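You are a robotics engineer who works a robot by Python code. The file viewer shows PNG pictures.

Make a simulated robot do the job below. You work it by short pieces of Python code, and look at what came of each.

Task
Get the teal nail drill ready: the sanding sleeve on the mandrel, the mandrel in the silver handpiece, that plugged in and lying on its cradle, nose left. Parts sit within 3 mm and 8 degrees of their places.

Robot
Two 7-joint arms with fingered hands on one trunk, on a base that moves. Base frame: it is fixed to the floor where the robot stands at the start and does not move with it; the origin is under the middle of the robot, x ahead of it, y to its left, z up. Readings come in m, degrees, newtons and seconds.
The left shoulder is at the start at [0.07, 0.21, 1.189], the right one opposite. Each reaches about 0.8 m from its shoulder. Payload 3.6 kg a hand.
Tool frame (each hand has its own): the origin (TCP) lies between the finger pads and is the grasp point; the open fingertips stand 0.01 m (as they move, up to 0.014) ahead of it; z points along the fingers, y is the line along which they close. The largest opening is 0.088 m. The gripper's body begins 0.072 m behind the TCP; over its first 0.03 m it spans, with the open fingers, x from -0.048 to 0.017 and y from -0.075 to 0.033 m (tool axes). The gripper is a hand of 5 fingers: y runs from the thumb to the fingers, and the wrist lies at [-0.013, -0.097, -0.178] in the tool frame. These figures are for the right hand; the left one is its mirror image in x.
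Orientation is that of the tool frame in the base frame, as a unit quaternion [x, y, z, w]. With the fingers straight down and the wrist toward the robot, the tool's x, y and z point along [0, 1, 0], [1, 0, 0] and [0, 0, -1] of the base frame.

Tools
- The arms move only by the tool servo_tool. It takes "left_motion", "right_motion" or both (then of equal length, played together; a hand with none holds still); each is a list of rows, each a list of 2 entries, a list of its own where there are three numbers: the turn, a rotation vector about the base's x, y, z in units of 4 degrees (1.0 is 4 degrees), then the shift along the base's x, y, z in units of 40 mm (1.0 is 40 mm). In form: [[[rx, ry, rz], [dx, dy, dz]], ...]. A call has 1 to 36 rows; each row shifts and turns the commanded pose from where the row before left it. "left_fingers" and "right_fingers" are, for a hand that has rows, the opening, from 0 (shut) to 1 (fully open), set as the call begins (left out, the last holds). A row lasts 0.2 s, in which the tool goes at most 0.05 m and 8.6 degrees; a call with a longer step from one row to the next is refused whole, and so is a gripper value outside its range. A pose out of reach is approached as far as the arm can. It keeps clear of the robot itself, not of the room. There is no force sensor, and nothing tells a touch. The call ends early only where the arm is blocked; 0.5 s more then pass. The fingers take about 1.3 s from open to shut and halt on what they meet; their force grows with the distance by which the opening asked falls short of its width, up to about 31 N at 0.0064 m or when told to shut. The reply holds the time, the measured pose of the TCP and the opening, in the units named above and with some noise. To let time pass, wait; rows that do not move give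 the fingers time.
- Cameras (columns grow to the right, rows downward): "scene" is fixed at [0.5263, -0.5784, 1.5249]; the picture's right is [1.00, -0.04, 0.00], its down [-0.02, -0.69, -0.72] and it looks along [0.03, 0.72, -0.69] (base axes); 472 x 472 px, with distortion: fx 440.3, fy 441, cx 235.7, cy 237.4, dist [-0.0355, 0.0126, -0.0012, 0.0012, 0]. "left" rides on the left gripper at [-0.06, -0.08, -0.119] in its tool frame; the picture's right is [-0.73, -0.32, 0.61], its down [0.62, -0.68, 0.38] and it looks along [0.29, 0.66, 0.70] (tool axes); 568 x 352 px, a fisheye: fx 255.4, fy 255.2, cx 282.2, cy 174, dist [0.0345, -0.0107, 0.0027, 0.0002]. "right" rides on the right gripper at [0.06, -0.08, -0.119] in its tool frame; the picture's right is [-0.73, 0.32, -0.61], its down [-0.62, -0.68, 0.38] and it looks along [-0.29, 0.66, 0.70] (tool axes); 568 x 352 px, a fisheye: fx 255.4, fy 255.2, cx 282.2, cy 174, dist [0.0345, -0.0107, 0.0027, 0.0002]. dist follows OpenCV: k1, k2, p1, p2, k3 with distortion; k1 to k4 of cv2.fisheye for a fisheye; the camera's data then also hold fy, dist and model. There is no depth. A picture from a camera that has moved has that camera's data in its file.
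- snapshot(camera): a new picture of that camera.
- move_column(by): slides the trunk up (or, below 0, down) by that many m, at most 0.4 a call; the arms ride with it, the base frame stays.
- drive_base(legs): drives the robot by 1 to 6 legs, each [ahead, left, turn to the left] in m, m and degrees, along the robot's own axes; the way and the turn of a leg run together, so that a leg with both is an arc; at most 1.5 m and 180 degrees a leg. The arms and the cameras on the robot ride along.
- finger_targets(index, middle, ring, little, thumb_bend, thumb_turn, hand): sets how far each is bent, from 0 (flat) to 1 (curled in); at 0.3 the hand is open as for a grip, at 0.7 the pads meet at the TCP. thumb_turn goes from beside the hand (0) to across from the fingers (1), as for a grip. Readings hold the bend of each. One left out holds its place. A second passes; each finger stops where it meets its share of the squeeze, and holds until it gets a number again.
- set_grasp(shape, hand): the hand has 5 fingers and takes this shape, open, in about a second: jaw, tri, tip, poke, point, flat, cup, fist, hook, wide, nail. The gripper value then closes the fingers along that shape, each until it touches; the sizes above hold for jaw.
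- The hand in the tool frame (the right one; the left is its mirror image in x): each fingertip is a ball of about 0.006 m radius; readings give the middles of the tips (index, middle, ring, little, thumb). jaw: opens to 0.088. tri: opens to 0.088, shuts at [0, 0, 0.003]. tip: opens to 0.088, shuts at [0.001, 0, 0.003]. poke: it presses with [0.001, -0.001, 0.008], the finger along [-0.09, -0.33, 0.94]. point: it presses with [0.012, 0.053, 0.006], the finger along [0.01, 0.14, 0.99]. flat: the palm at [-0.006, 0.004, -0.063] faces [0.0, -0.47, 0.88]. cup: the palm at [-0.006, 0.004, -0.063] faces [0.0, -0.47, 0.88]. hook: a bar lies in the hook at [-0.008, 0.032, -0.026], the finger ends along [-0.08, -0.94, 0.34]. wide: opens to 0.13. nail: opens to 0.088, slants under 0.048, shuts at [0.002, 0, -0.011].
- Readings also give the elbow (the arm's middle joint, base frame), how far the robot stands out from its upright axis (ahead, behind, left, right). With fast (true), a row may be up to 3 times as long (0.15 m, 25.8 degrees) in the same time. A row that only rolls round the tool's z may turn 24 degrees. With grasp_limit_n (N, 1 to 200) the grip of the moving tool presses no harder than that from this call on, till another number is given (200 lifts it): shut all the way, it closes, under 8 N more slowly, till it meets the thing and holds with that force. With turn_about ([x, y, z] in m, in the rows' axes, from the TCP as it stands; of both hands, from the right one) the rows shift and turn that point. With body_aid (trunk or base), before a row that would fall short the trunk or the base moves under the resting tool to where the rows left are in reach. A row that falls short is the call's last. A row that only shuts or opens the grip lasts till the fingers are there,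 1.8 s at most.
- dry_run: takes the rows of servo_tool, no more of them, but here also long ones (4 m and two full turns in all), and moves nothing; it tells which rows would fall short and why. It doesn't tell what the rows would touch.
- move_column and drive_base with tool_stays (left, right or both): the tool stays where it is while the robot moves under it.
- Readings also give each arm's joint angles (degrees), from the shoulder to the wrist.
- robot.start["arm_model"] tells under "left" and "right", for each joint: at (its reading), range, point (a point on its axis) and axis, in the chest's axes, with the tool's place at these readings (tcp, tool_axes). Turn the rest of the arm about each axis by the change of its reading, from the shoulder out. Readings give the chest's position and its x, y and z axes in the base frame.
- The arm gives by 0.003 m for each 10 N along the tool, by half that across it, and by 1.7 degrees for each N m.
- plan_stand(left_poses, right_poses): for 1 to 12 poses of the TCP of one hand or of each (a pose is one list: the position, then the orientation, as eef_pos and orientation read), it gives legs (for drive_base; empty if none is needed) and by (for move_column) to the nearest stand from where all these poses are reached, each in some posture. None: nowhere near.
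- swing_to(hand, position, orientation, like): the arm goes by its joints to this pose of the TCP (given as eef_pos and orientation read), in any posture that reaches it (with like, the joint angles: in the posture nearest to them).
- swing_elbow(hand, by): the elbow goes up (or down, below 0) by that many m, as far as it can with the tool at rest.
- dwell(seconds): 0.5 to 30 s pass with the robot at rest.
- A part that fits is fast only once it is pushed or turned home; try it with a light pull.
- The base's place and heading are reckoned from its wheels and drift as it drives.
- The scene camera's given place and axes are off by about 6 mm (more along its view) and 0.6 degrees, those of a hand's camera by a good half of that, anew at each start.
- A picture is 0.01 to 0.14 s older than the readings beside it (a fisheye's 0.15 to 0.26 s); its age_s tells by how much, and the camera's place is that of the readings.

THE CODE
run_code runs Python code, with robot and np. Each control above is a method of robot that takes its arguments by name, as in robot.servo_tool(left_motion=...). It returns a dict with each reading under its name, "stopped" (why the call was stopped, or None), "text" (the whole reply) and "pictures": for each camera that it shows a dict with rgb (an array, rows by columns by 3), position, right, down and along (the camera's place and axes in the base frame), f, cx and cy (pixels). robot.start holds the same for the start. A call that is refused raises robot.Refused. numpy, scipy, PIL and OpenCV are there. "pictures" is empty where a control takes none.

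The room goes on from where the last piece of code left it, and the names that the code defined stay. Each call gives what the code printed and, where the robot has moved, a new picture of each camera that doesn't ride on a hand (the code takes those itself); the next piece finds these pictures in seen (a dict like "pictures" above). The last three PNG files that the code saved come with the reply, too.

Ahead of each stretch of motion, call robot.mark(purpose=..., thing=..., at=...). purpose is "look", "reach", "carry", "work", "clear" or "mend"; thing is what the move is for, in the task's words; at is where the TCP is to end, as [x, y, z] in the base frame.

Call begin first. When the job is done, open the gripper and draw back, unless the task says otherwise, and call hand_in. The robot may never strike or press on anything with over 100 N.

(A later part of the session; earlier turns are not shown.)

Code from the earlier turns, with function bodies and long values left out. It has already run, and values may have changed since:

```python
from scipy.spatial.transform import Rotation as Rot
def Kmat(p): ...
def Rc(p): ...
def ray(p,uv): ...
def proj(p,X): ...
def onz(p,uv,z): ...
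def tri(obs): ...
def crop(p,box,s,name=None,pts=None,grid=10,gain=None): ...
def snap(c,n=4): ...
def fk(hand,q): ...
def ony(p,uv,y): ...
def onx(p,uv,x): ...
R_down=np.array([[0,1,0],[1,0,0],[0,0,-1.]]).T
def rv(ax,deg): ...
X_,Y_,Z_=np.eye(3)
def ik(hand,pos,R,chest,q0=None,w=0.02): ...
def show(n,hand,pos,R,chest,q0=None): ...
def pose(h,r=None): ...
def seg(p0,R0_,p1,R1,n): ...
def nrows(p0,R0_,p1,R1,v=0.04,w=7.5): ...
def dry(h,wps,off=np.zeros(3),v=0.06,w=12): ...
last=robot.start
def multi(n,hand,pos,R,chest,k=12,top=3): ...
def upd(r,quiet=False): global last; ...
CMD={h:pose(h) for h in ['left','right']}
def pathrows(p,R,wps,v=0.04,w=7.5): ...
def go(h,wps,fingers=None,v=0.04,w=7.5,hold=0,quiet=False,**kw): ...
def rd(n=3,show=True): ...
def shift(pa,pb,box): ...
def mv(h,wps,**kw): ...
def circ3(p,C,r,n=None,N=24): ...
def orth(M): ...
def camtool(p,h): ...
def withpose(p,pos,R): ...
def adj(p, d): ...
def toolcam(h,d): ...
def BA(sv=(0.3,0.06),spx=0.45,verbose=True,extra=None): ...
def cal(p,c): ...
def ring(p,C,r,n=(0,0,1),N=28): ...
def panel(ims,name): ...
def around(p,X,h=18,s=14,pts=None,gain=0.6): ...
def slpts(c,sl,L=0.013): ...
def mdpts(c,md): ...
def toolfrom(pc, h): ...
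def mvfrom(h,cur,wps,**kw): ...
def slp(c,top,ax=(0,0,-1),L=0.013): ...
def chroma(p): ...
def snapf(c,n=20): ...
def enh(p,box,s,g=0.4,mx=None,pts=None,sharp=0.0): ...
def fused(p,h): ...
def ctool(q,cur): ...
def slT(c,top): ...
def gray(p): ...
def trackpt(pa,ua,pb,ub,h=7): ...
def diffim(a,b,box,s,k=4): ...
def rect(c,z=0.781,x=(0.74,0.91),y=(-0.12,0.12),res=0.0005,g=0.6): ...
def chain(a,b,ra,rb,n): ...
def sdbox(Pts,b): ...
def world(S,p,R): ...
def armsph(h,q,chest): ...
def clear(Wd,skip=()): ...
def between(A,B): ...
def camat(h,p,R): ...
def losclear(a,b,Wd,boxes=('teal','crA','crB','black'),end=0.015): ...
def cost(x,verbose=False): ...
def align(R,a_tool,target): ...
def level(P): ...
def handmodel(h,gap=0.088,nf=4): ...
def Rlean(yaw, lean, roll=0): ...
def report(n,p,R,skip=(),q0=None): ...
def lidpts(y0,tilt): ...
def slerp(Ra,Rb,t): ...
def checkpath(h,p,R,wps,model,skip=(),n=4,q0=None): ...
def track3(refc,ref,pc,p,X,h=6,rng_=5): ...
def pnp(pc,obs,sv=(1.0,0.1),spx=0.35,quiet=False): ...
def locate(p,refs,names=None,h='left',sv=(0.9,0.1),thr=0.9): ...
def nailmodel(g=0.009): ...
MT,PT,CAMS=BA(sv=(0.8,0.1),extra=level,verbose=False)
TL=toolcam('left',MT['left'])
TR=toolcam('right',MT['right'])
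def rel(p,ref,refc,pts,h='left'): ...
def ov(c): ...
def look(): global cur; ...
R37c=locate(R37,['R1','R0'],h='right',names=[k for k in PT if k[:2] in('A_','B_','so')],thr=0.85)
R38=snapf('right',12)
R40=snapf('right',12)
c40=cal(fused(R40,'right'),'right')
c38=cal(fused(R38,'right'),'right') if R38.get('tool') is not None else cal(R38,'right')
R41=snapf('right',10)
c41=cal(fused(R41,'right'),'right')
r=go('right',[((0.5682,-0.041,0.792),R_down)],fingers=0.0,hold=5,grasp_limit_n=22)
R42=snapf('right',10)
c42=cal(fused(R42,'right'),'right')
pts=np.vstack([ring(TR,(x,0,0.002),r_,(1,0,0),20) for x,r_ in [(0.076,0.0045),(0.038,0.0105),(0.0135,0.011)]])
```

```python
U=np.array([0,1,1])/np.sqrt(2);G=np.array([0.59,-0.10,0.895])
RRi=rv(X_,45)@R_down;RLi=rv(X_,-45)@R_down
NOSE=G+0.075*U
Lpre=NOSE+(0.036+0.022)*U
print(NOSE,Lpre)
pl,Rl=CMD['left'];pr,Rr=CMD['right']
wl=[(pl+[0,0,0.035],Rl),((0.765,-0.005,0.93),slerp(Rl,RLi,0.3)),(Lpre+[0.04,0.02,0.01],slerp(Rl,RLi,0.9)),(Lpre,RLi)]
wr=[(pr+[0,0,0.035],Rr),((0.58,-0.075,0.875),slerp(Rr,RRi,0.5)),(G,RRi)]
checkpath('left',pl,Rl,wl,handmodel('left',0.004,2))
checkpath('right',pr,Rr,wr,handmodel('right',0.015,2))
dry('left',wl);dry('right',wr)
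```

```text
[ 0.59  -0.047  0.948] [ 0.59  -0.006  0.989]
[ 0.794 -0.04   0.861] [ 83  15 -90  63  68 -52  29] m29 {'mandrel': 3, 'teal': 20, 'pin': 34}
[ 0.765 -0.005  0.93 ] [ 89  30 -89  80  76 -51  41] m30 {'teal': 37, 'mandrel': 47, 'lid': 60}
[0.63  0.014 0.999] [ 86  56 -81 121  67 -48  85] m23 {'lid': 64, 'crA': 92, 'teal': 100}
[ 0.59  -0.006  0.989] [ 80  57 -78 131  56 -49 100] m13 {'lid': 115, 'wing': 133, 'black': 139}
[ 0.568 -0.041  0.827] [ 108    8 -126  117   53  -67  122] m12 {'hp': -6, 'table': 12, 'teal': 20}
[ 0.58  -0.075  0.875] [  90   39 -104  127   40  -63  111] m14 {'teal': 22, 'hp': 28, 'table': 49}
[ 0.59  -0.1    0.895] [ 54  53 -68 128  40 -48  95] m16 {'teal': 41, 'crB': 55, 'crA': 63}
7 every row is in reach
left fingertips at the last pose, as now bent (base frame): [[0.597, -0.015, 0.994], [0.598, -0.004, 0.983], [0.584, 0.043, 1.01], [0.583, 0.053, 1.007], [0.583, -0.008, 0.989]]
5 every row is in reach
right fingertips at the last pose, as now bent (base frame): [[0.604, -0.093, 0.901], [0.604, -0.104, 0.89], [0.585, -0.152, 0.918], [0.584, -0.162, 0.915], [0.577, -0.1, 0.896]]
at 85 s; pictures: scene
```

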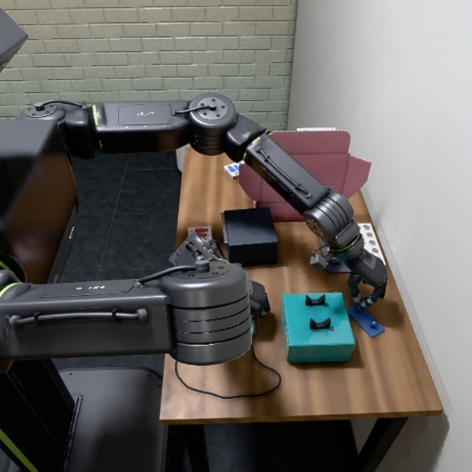

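```python
def resample(p,R,wps,ns):
    rows=[]
    for (p1,R1),n in zip(wps,ns):
        p1=np.array(p1,float);rows+=seg(p,R,p1,R1,n);p,R=p1,R1
    return rows,p,R
def go2(wl,wr,ns,hold=0,**kw):
    rl,pl,Rl=resample(*CMD['left'],wl,ns);rr,pr,Rr=resample(*CMD['right'],wr,ns)
    z=[[[0,0,0],[0,0,0]]]*hold
    r=robot.servo_tool(left_motion=rl+z,right_motion=rr+z,**kw);upd(r,True)
    CMD['left']=(pl,Rl);CMD['right']=(pr,Rr)
    for h in('left','right'):
        pm,Rm=pose(h);p,R=CMD[h]
        print(h,'stopped',r['stopped'],'pos',pm,'err mm',np.round((pm-p)*1000,1),'deg',np.round(Rot.from_matrix(Rm@R.T).as_rotvec(degrees=True),2),'gap',r[h+'_finger_gap'],'q',r[h+'_joint angles'])
    return r
def shots(n=12):
    a=snapf('left',n);b=snapf('right',n);a['tool']=pose('left');b['tool']=pose('right');return a,b
robot.mark(purpose='carry',thing='mandrel with sleeve, and the silver handpiece',at=[round(float(x),3) for x in Lpre])
pl,Rl=CMD['left'];pr,Rr=CMD['right']
r=go2([(pl+[0,0,0.015],Rl),(pl+[0,0,0.038],Rl)],[(pr+[0,0,0.015],Rr),(pr+[0.002,-0.004,0.038],Rr)],[3,2],hold=1)
print(r['right_fingertips'],r['left_fingertips'])
L43,R43=shots()
pts=np.vstack([ring(TR,(x,0,-0.002),r_,(1,0,0),20) for x,r_ in [(0.075,0.0045),(0.037,0.0105),(0.0125,0.011)]])
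enh(R43,(120,110,340,290),5,g=0.8,pts=pts).save('r.png')
enh(L43,(250,185,350,265),11,g=0.6,pts=proj(TL,[(0.0003,0.0017,z) for z in(-0.003,0.011,0.036)])).save('l.png')
```

```text
left stopped None pos [ 0.7931 -0.04    0.8634] err mm [-0.6 -0.4 -1.1] deg [0.01 0.   0.16] gap 0.0042 q [92.2, 15.4, -106.0, 65.2, 78.2, -43.7, 34.3]
right stopped None pos [ 0.5701 -0.0441  0.8279] err mm [-0.1  0.9 -2.1] deg [-0.08  0.08  0.  ] gap 0.0146 q [104.7, 11.6, -122.0, 117.7, 51.7, -71.6, 118.9]
[[0.0078, 0.0131, 0.0032], [-0.0073, 0.013, 0.003], [-0.0208, -0.0033, -0.0555], [-0.0302, -0.0051, -0.0594], [0.0001, -0.014, 0.0029]] [[-0.0078, 0.0065, 0.0032], [0.0071, 0.0081, 0.0027], [0.0204, -0.0058, -0.0488], [0.0295, -0.0066, -0.0539], [0.0002, -0.0076, 0.0018]]
at 87 s; pictures: scene, r.png, l.png
```

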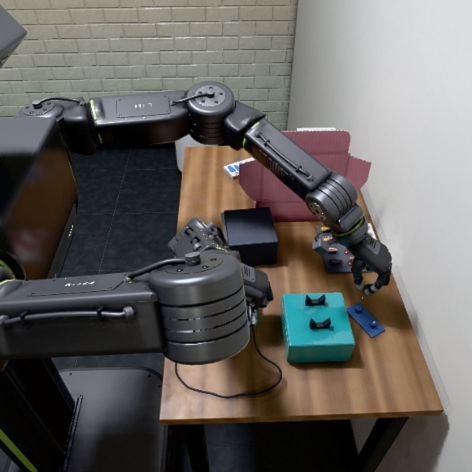

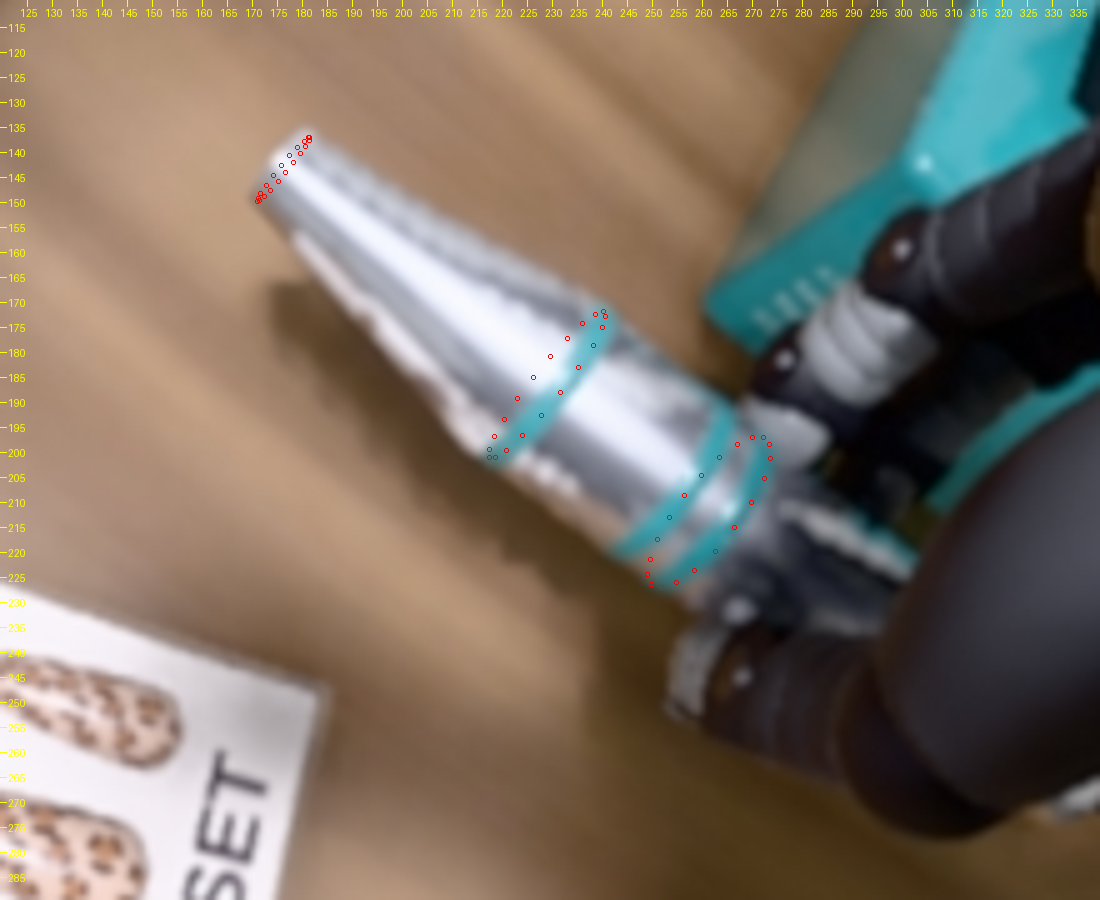

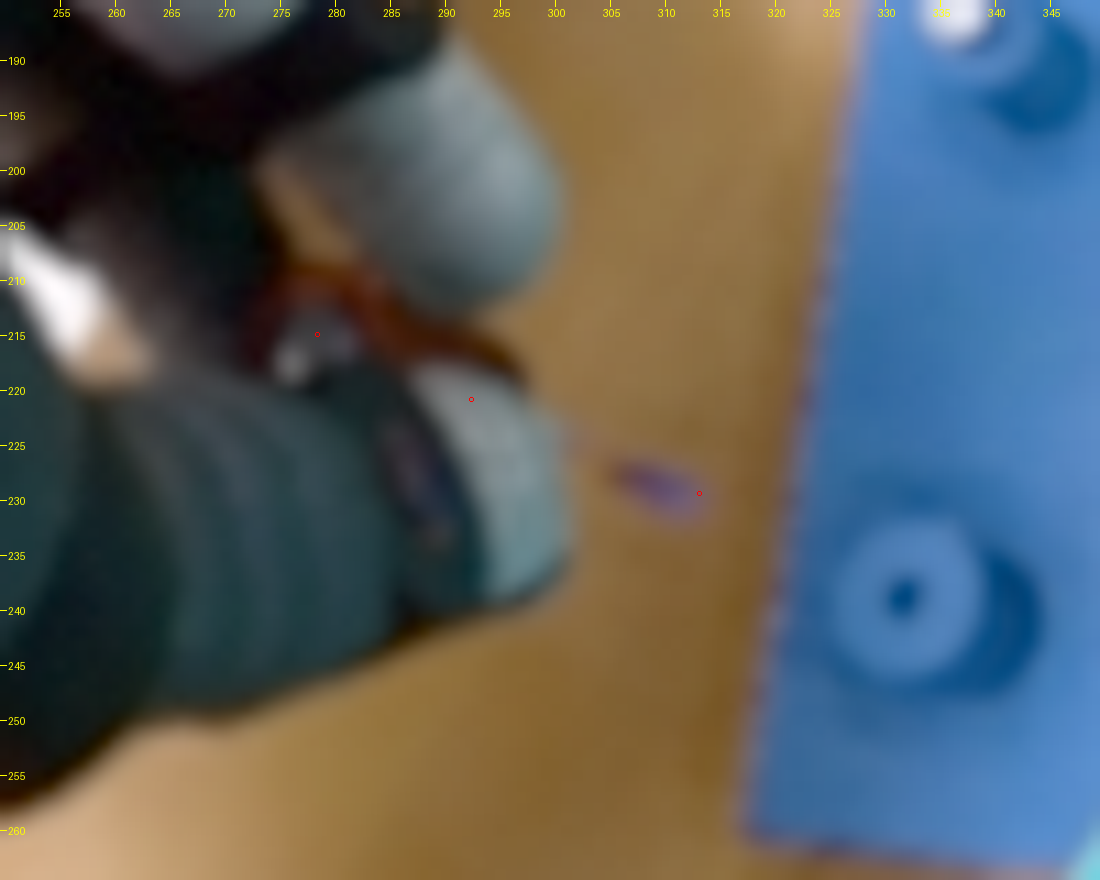

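```python
noseT=np.array([0.0755,0,-0.002]);tipT=np.array([0.0003,0.0015,0.0355])
NOSE=G+RRi@noseT
Lpre=NOSE+0.016*U-RLi@tipT
pl,Rl=CMD['left'];pr,Rr=CMD['right']
wl=[((0.77,-0.01,0.925),slerp(Rl,RLi,0.25)),((0.69,0.012,0.985),slerp(Rl,RLi,0.65)),(Lpre+[0.02,0.015,0.013],slerp(Rl,RLi,0.97)),(Lpre,RLi)]
wr=[((0.577,-0.062,0.86),slerp(Rr,RRi,0.3)),((0.586,-0.088,0.886),slerp(Rr,RRi,0.75)),(G,RRi),(G,RRi)]
print(between(world(handmodel('left',0.004,2),Lpre,RLi),world(handmodel('right',0.015,2),G,RRi)))
r=go2(wl,wr,[3,4,4,3],hold=2)
L44,R44=shots()
crop(L44,(0,0,568,352),2,'l.png',grid=20,gain=0.7);crop(R44,(0,0,568,352),2,'r.png',grid=20,gain=0.7)
```

```text
0.10607961130591845
left stopped None pos [ 0.5886 -0.0124  0.9862] err mm [ 0.1 -0.6 -0.2] deg [ 0.18  0.13 -0.32] gap 0.0042 q [93.5, 57.0, -93.0, 131.7, 53.7, -44.3, 106.8]
right stopped None pos [ 0.5889 -0.0986  0.8949] err mm [-1.1  1.4 -0.1] deg [0.15 0.01 0.18] gap 0.0146 q [95.3, 52.9, -114.7, 128.8, 24.5, -34.0, 128.9]
at 90 s; pictures: scene, l.png, r.png
```

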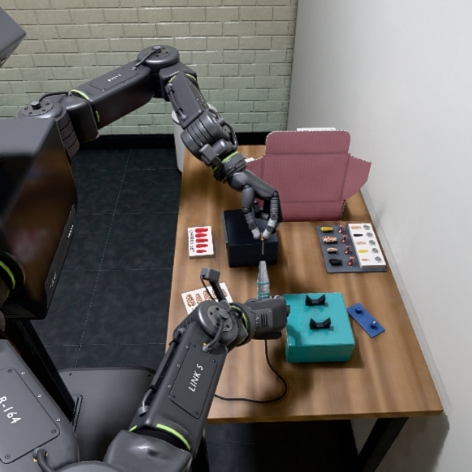

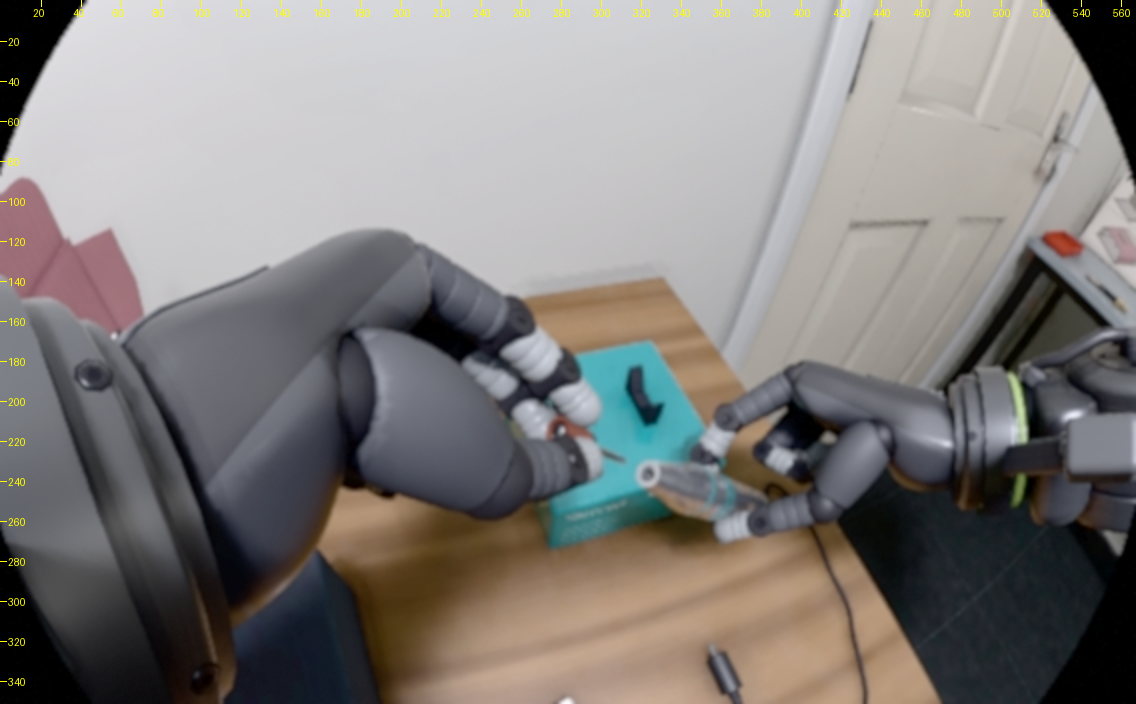

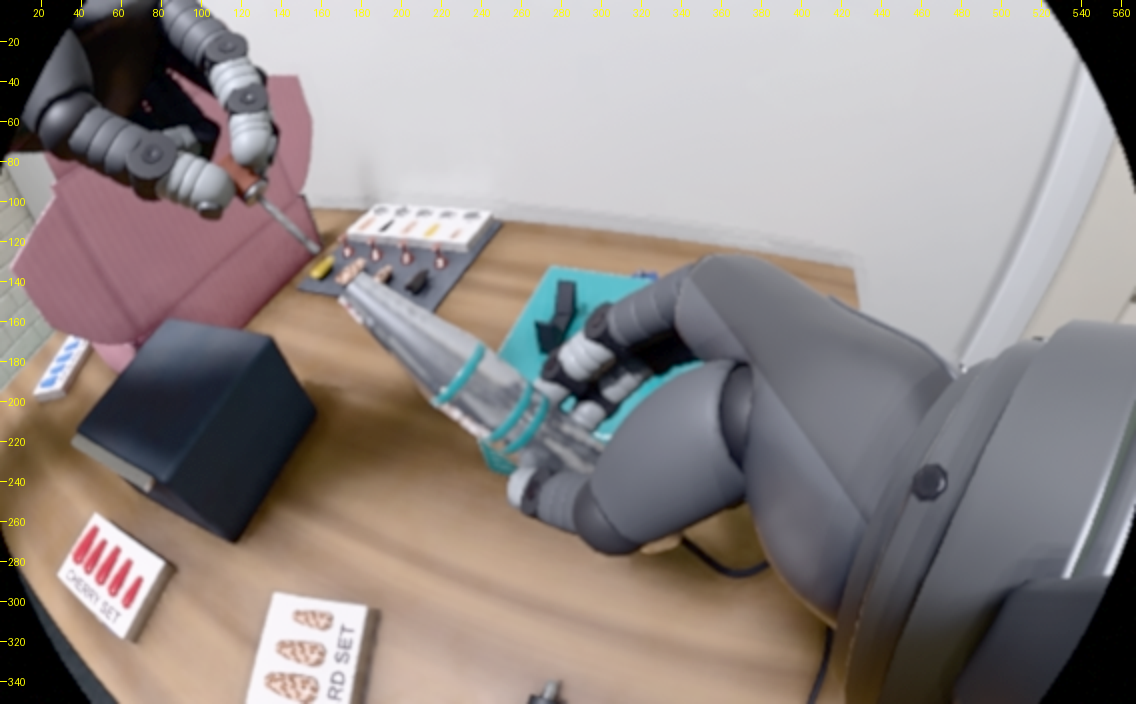

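```python
L44,R44=shots(24);S44=snapf('scene',24)
enh(L44,(265,195,385,270),9,g=0.9,sharp=0.8).save('l.png')
enh(R44,(100,65,210,175),9,g=0.9,sharp=0.8).save('r.png')
enh(S44,(240,220,290,305),11,g=0.8,sharp=0.8).save('s.png')
```

```text
at 90 s; pictures: l.png, r.png, s.png
```

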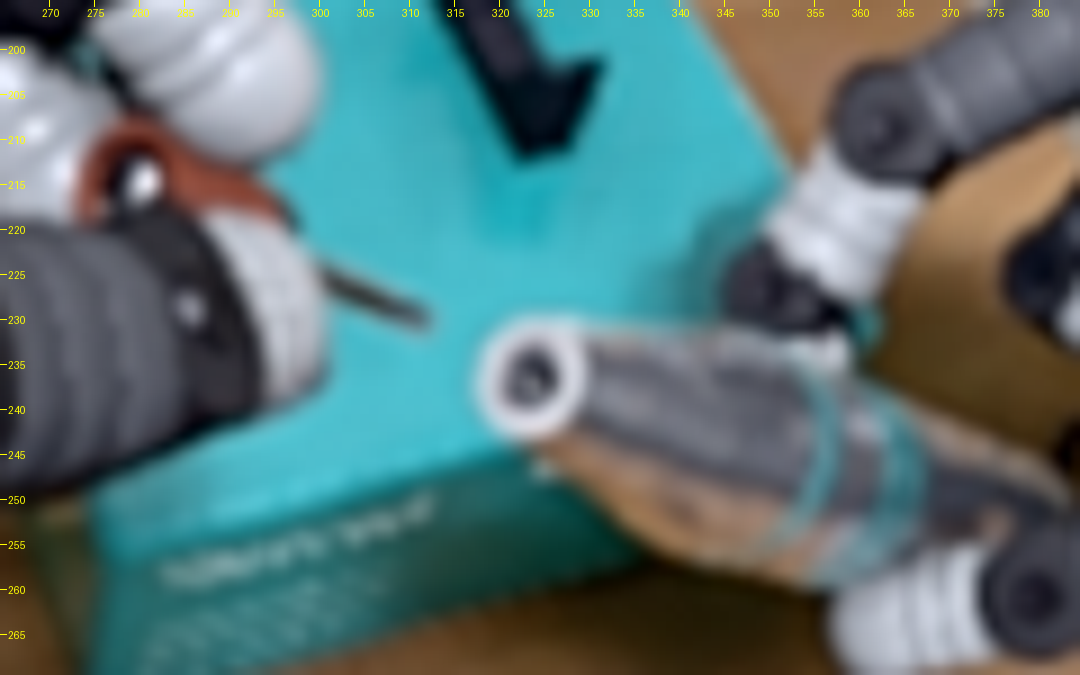

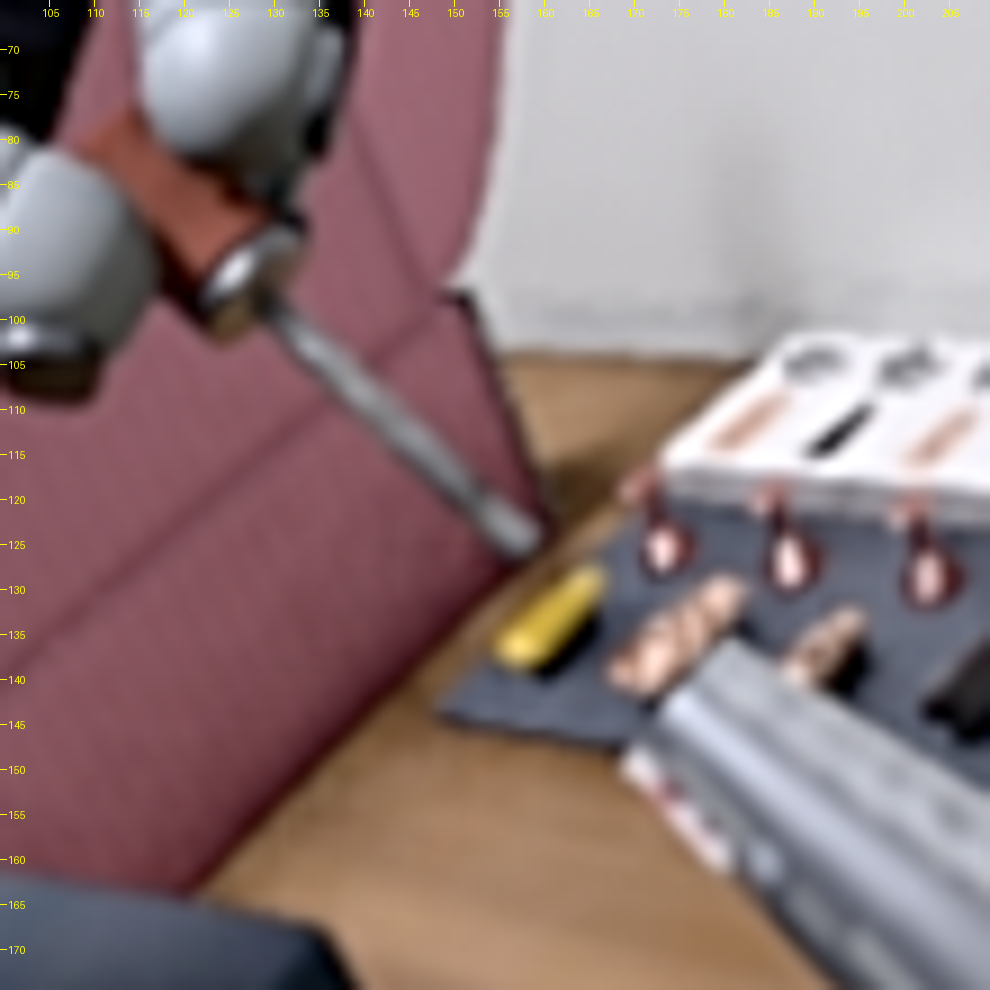

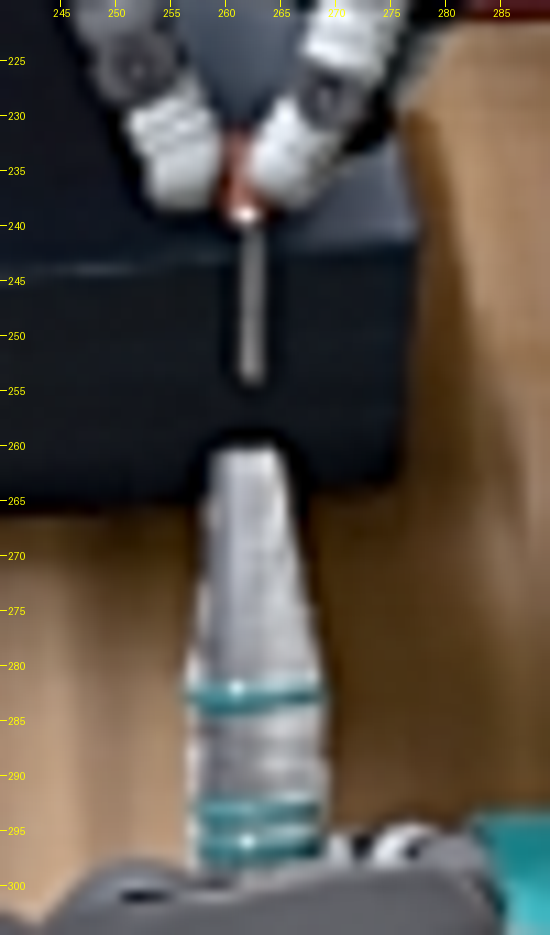

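```python
def cams(L,R): return cal(fused(L,'left'),'left'),cal(fused(R,'right'),'right')
cL,cR=cams(L44,R44)
W=np.array([0,1,-1])/np.sqrt(2);B=np.array([X_,W,U])
tip,e1=tri([(cL,(311.3,230)),(cR,(158,125))]);hole,e2=tri([(cL,(323.5,236.5)),(cR,(174.5,142.5))])
top,e3=tri([(cL,(279,214.5)),(cR,(112,80))]);r1,e4=tri([(cL,(350.5,245.3)),(cR,(229,186.5))])
print(e1,e2,e3,e4)
for n,X in[('tip',tip),('hole',hole),('top',top),('r1',r1)]: print(n,X.round(4),(B@(X-hole)*1000).round(2))
print('mandrel dir',B@(top-tip)/np.linalg.norm(top-tip),np.linalg.norm(top-tip),'hp dir',B@(hole-r1)/np.linalg.norm(hole-r1))
pL,RLm=toolfrom(cL,'left');pR,RRm=toolfrom(cR,'right')
print('tip in L tool',RLm.T@(tip-pL),'top',RLm.T@(top-pL));print('hole in R tool',RRm.T@(hole-pR),'r1',RRm.T@(r1-pR))
cS=cal(S44,'scene') if 'scene' in MT else S44
print(proj(cS,[top,tip,hole,r1]))
print(MT.keys())
```

```text
[[0.0, -0.4], [-0.3, 0.5]] [[0.0, -0.8], [-0.5, 1.0]] [[0.1, -1.2], [-0.6, 1.1]] [[-0.0, -1.4], [-1.0, 1.9]]
tip [ 0.5902 -0.0363  0.959 ] [ 2.71  0.91 13.92]
hole [ 0.5875 -0.0467  0.9498] [0. 0. 0.]
top [ 0.5905 -0.0104  0.9878] [ 3.04 -1.13 52.53]
r1 [ 0.5844 -0.0768  0.9257] [ -3.1   -4.19 -38.31]
mandrel dir [ 0.0086 -0.0528  0.9986] 0.03866952821534495 hp dir [0.0801 0.1083 0.9909]
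tip in L tool [0.0016 0.0025 0.036 ] top [-0.0003  0.0026 -0.0026]
hole in R tool [ 0.0759 -0.001  -0.0019] r1 [ 0.0376 -0.0042 -0.0062]
[[262.3679 231.9452]
 [262.6007 253.6932]
 [261.3057 261.577 ]
 [260.2507 283.4127]]
dict_keys(['left', 'right', 'scene'])
at 90 s; pictures: none, as the robot has not moved
```

```python
def hpmodel(c,nose,ax,N=16):
    return np.vstack([ring(c,nose-s*ax,r_,ax,N) for s,r_ in [(0,0.0049),(0.0385,0.0106),(0.058,0.011),(0.063,0.011)]])
def mdmodel(c,tip,ax):
    return np.vstack([proj(c,[tip+s*ax for s in np.linspace(0,0.024,5)]),ring(c,tip+0.0245*ax,0.004,ax,12),ring(c,tip+0.0385*ax,0.0038,ax,12)])
axh=RRm[:,0];axm=(top-tip)/np.linalg.norm(top-tip)
print(B@axh)
def ov(c,uvh,uvt): 
    a=hpmodel(c,hole,axh);a=a+(np.array(uvh)-proj(c,hole));b=mdmodel(c,tip,axm);b=b+(np.array(uvt)-proj(c,tip));return np.vstack([a,b])
enh(L44,(265,195,385,270),9,g=0.9,sharp=0.8,pts=ov(cL,(323.5,236.5),(311.3,230))).save('l.png')
enh(R44,(100,65,285,235),6,g=0.9,sharp=0.8,pts=ov(cR,(174.5,142.5),(158,125))).save('r.png')
enh(S44,(240,220,290,305),11,g=0.8,sharp=0.8,pts=ov(cS,(261.8,260.8),(262.4,254))).save('s.png')
```

```text
[-0.0019 -0.0034  1.    ]
at 90 s; pictures: l.png, r.png, s.png
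```

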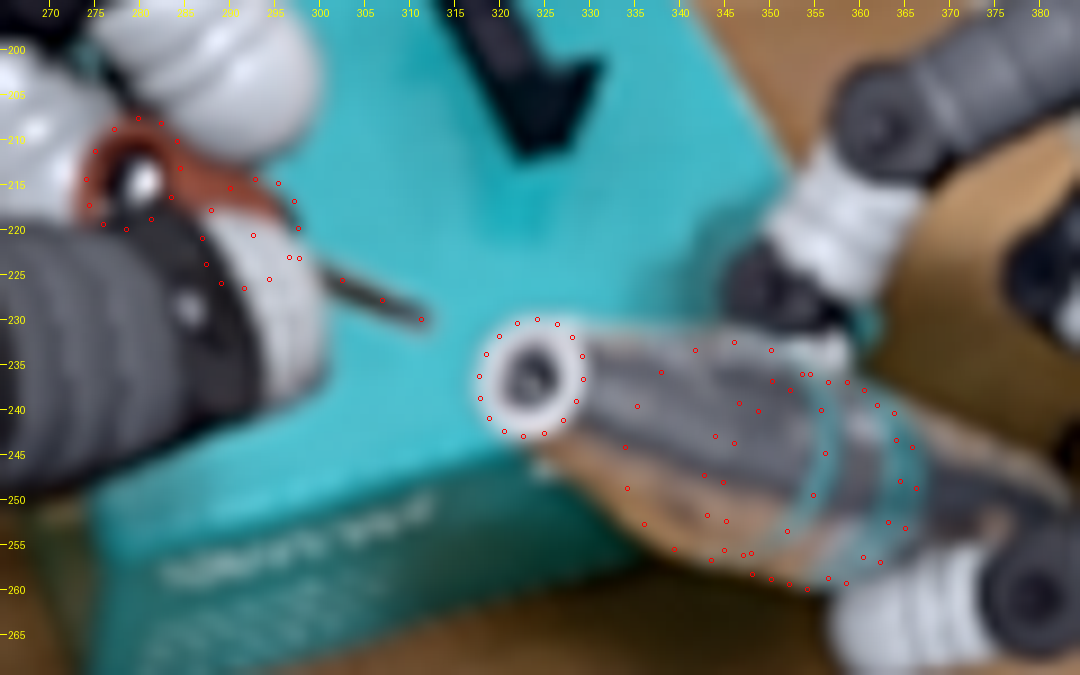

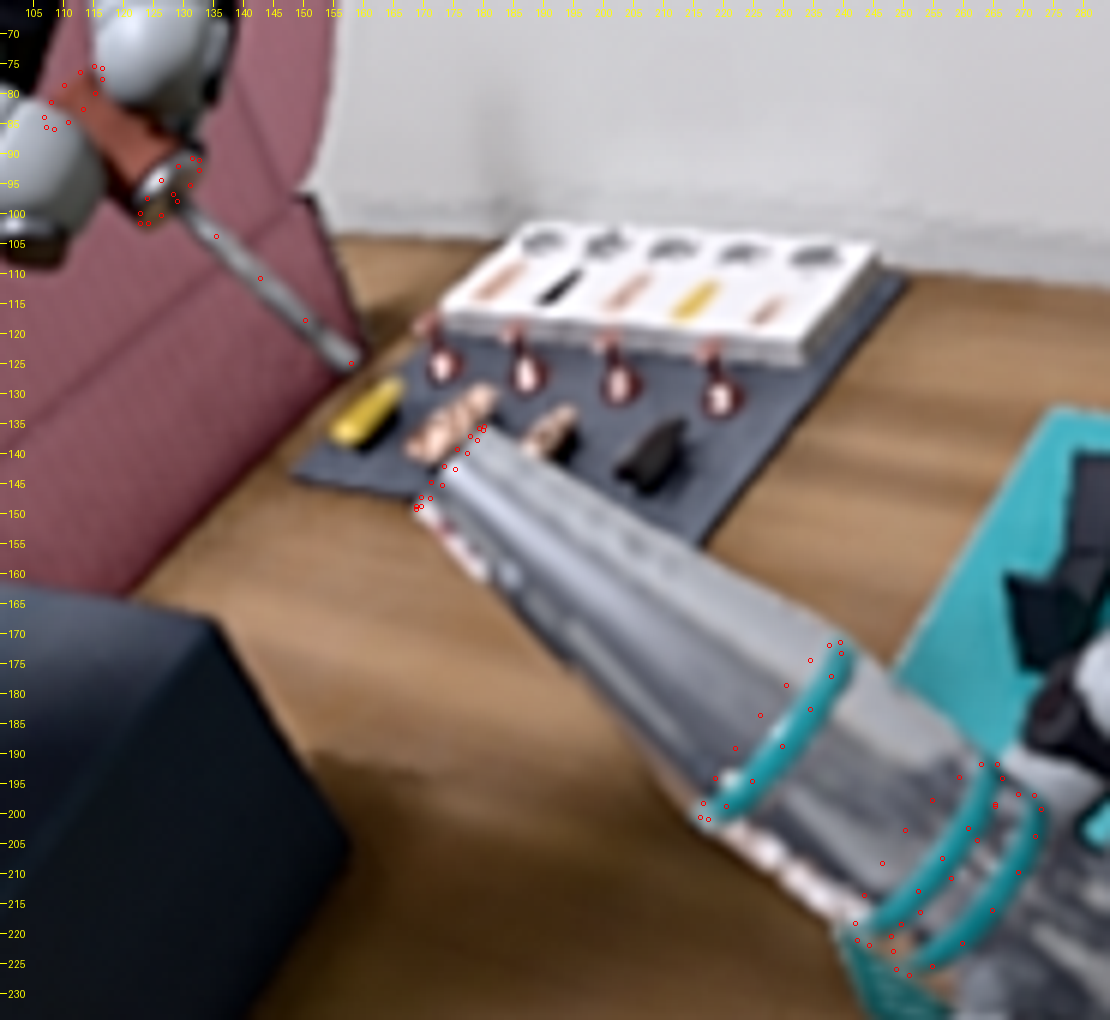

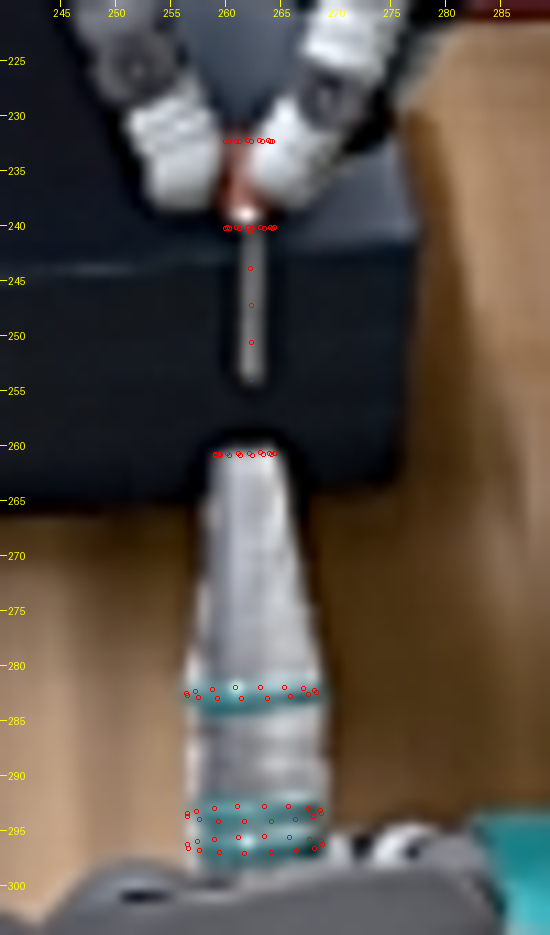

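```python
def scenex(S,rows_sh,rows_hp,x0=256,x1=269):
    g=(S['f32']/255.)**2.2;g=g.mean(2)
    out=[]
    for y in rows_sh:
        v=g[y,x0:x1];v=np.clip(v-np.median(v),0,None);out.append((v*np.arange(x0,x1)).sum()/v.sum())
    print('shank',np.round(out,2))
    g=S['f32'].mean(2)
    for y in rows_hp: print(y,np.round(g[y,x0-2:x1+2]).astype(int))
scenex(S44,range(242,253),range(259,266))
print(np.arange(254,271))
print(proj(cS,[hole+0.035*U,hole+0.014*U,hole,hole-0.038*U,hole+[0.001,0,0],hole+0.001*W]))
```

```text
shank [263.   262.33 262.48 262.47 262.43 262.39 262.36 262.31 262.31 262.28 262.27]
259 [13 13 12 12 12 12 10  8  7  7  8 10 12 11 11 11 10]
260 [12 12 11 11 10 15 28 42 43 48 50 15  8  9  9  9  9]
261 [ 11  11  11  10  13  45  92 132 138 149 151  57   6   7   8   8   7]
262 [ 10   9   9   7  16  61 113 158 168 174 173  94  22   4   7   7   7]
263 [  8   8   8   5  19  67 114 156 164 164 165 115  33   1   5   6   5]
264 [  6   6   6   3  22  73 116 155 160 156 158 141  45   1   5   5   5]
265 [  4   4   3   5  38  91 120 155 158 155 161 163  55   8  11  11  10]
[254 255 256 257 258 259 260 261 262 263 264 265 266 267 268 269 270]
[[260.8429 241.8673]
 [261.1207 253.6901]
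 [261.3057 261.577 ]
 [261.8071 283.    ]
 [261.8672 261.5638]
 [261.2614 261.5585]]
at 90 s; pictures: none, as the robot has not moved
```

```python
robot.mark(purpose='work',thing='mandrel into the silver handpiece',at=[round(float(x),3) for x in CMD['left'][0]-0.028*U])
dirm=B.T@np.array([0.02,-0.04,1.0]);dirm/=np.linalg.norm(dirm)
dR=Rot.align_vectors([axh],[dirm])[0].as_matrix()
pl,Rl=CMD['left'];tipT=RLm.T@(tip-pL)
d=B.T@np.array([-0.0015,0.0008,-0.0105])
Rn=dR@Rl;pn=pl+Rl@tipT+d-Rn@tipT
r=go('left',[(pn,Rn)],v=0.006,hold=2)
L45,R45=shots(20);S45=snapf('scene',20)
def show3(L,R,S,pl_=None,pr_=None):
    panel([enh(L,(272,202,342,252),10,g=0.9,sharp=0.8,pts=pl_),enh(S,(252,228,274,272),12,g=0.8,sharp=0.8)],'l.png')
    enh(R,(110,80,200,165),11,g=0.9,sharp=0.8,pts=pr_).save('r.png')
show3(L45,R45,S45)
scenex(S45,range(248,259),range(259,266))
```

```text
left rows 4 stopped None pos [ 0.586  -0.0175  0.9773] err mm [-0.2  0.3 -0.2] deg [ 0.35 -0.02 -0.32] gap 0.0042 q [91.6, 56.9, -93.8, 133.2, 46.3, -43.3, 112.8]
{"left joints allow a turn about the tool's z of": [360.0, -150.0]}
shank [261.12 261.09 261.02 260.99 260.98 261.   261.11 261.24 261.3  261.27 261.27]
259 [13 12 12 13 13 12 16 47 37 12  9  9 10 11 11 11 10]
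260 [12 12 11 11 12 11 10 17 14 18 25 19 22  9  8  9  9]
261 [12 11 10 11 11  8 15 48 59 84 96 88 84 26  4  8  7]
262 [ 10   9   9   9   8   7  38 115 140 169 170 179 148  51   4   6   7]
263 [  8   8   8   7   6   6  46 122 142 169 169 181 153  63   9   4   5]
264 [  7   6   6   5   3  13  62 122 143 167 166 177 150  65  11   4   7]
265 [  5   4   3   3   3  25  88 121 144 168 166 174 156  83  21  10  13]
at 92 s; pictures: scene, l.png, r.png
```

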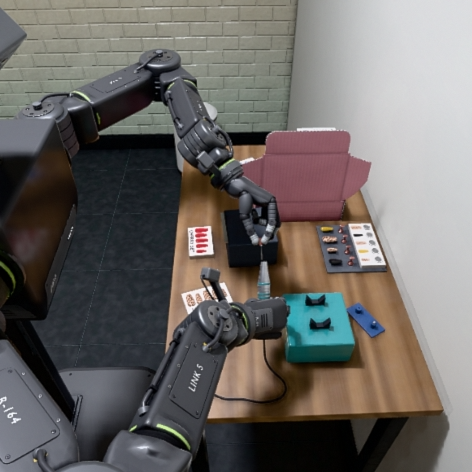

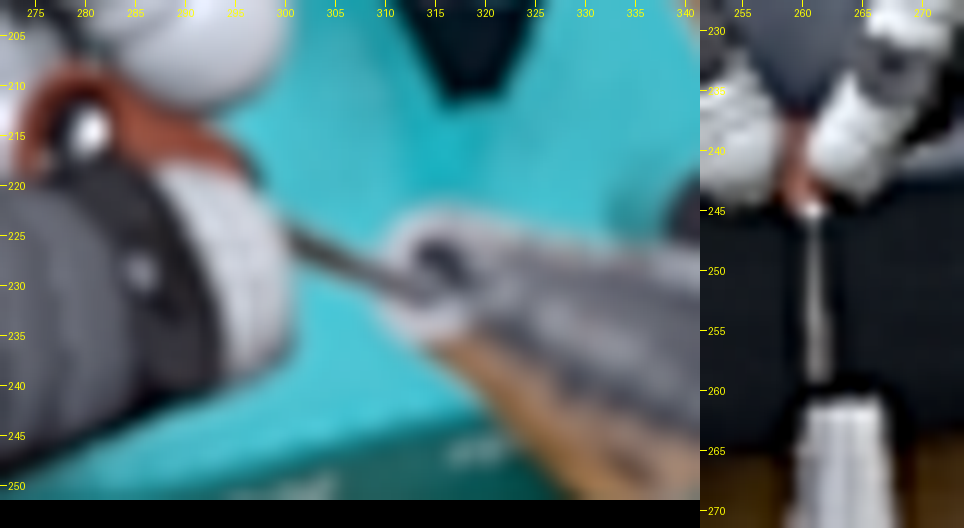

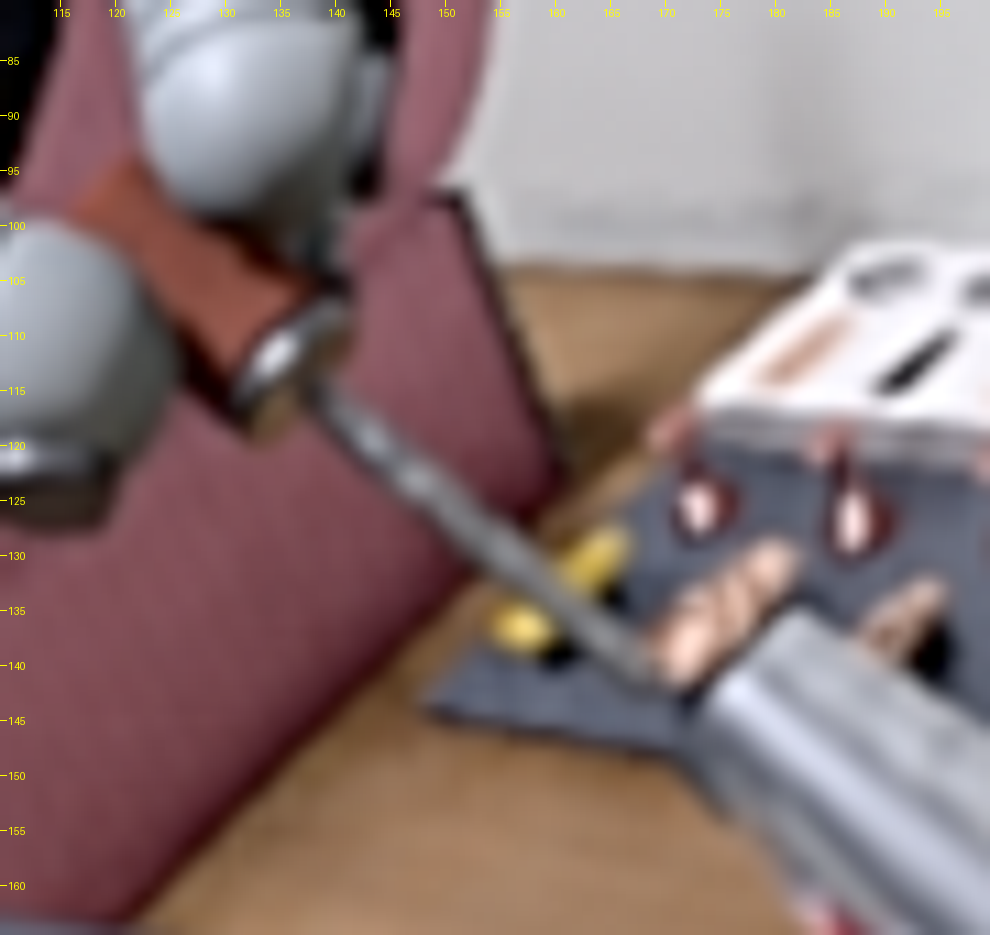

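```python
print(last['right_fingertips'],last['right_bend'],last['right_eef_pos'],last['right_orientation'],last['right_joint angles'])
panel([enh(R44,(160,125,320,260),4,g=0.8,sharp=0.8),enh(R45,(160,125,320,260),4,g=0.8,sharp=0.8)],'r.png')
panel([enh(L44,(305,175,425,285),5,g=0.8,sharp=0.8),enh(L45,(298,167,418,277),5,g=0.8,sharp=0.8)],'l.png')
panel([enh(S44,(235,225,300,345),7,g=0.8,sharp=0.8),enh(S45,(235,225,300,345),7,g=0.8,sharp=0.8)],'s.png')
```

```text
[[0.0073, 0.0124, 0.0034], [-0.007, 0.0118, 0.0029], [-0.0208, -0.0033, -0.0555], [-0.0302, -0.0051, -0.0594], [0.0001, -0.014, 0.0029]] [0.64, 0.65, 1.0, 1.0, 0.61, 1.0] [0.5889, -0.0985, 0.895] [0.652, 0.654, 0.272, -0.272] [95.7, 52.9, -114.7, 128.8, 24.9, -34.0, 128.8]
at 92 s; pictures: r.png, l.png, s.png
```

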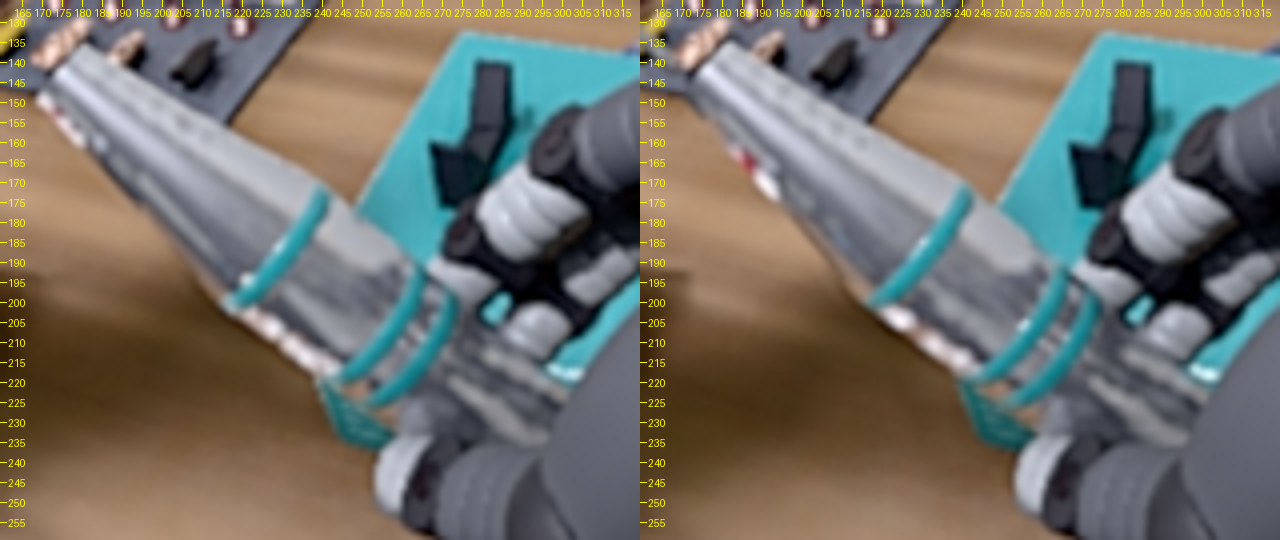

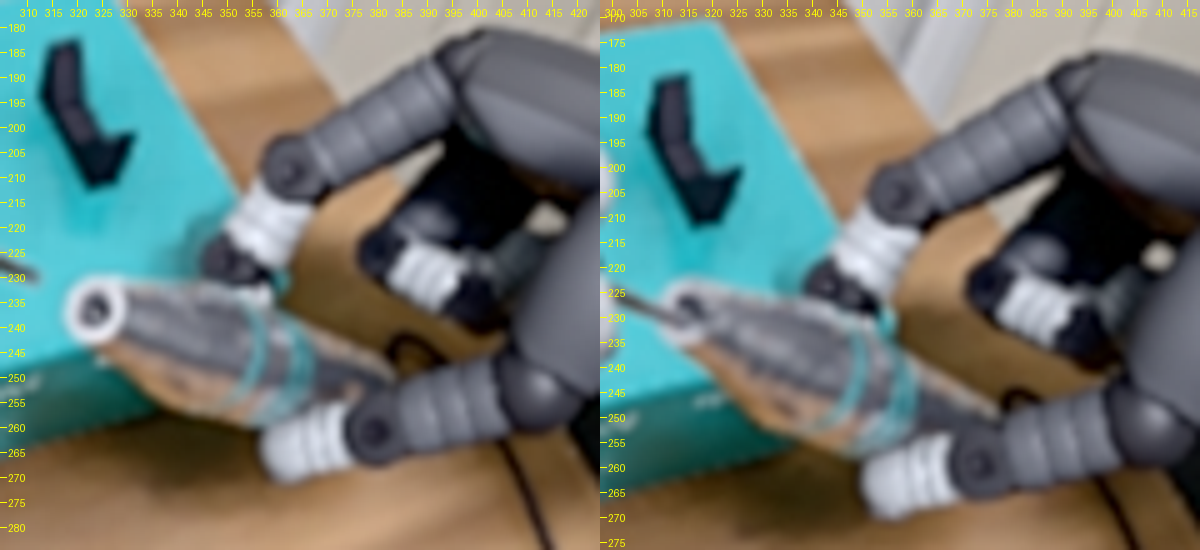

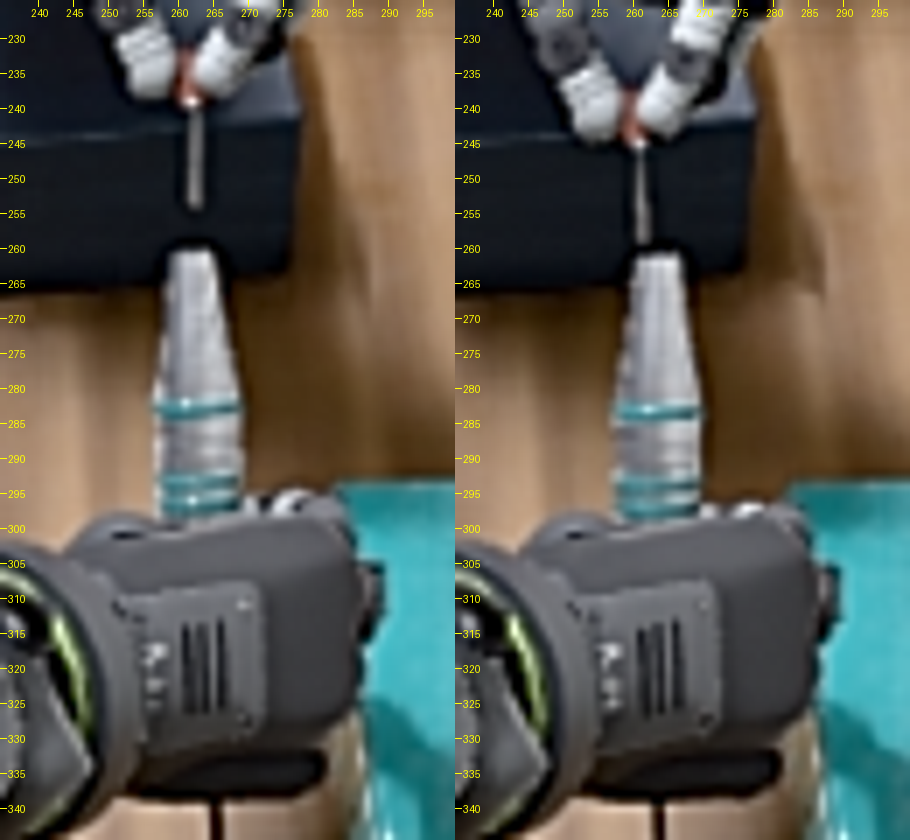

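```python
r=robot.dwell(seconds=1.0);upd(r,True)
print(last['right_fingertips'],last['right_bend'],last['right_finger_gap'],last['right_eef_pos'],last['right_joint angles'])
L46,R46=shots(20);S46=snapf('scene',20)
show3(L46,R46,S46)
scenex(S46,range(248,259),range(259,266))
```

```text
[[0.0055, 0.013, 0.0033], [-0.0075, 0.0117, 0.0033], [-0.0208, -0.0033, -0.0555], [-0.0302, -0.0051, -0.0594], [0.0001, -0.014, 0.0029]] [0.65, 0.65, 1.0, 1.0, 0.61, 1.0] 0.0156 [0.5889, -0.0985, 0.8949] [95.6, 52.9, -114.7, 128.8, 24.9, -34.0, 128.8]
shank [261.07 261.07 261.02 260.99 260.97 260.97 261.01 261.16 261.24 261.22 261.2 ]
259 [13 12 12 13 13 11 19 56 39 14 11 11 11 11 12 11 10]
260 [12 12 11 11 12 12 11 18 13  5  5  5  6  8  9  9  9]
261 [11 11 11 11 11 10  9 18 45 56 58 59 55 25  6  7  7]
262 [ 10   9   9   9   9   7  16  66 137 167 173 173 163  85  20   5   6]
263 [  8   8   8   7   7   5  22  80 130 164 167 166 169 101  26   2   5]
264 [  7   6   5   5   5   3  19  75 120 161 162 160 169 111  33   5   7]
265 [  4   4   3   3   5   3  24  86 124 165 162 158 169 129  48  12  13]
at 93 s; pictures: scene, l.png, r.png
```

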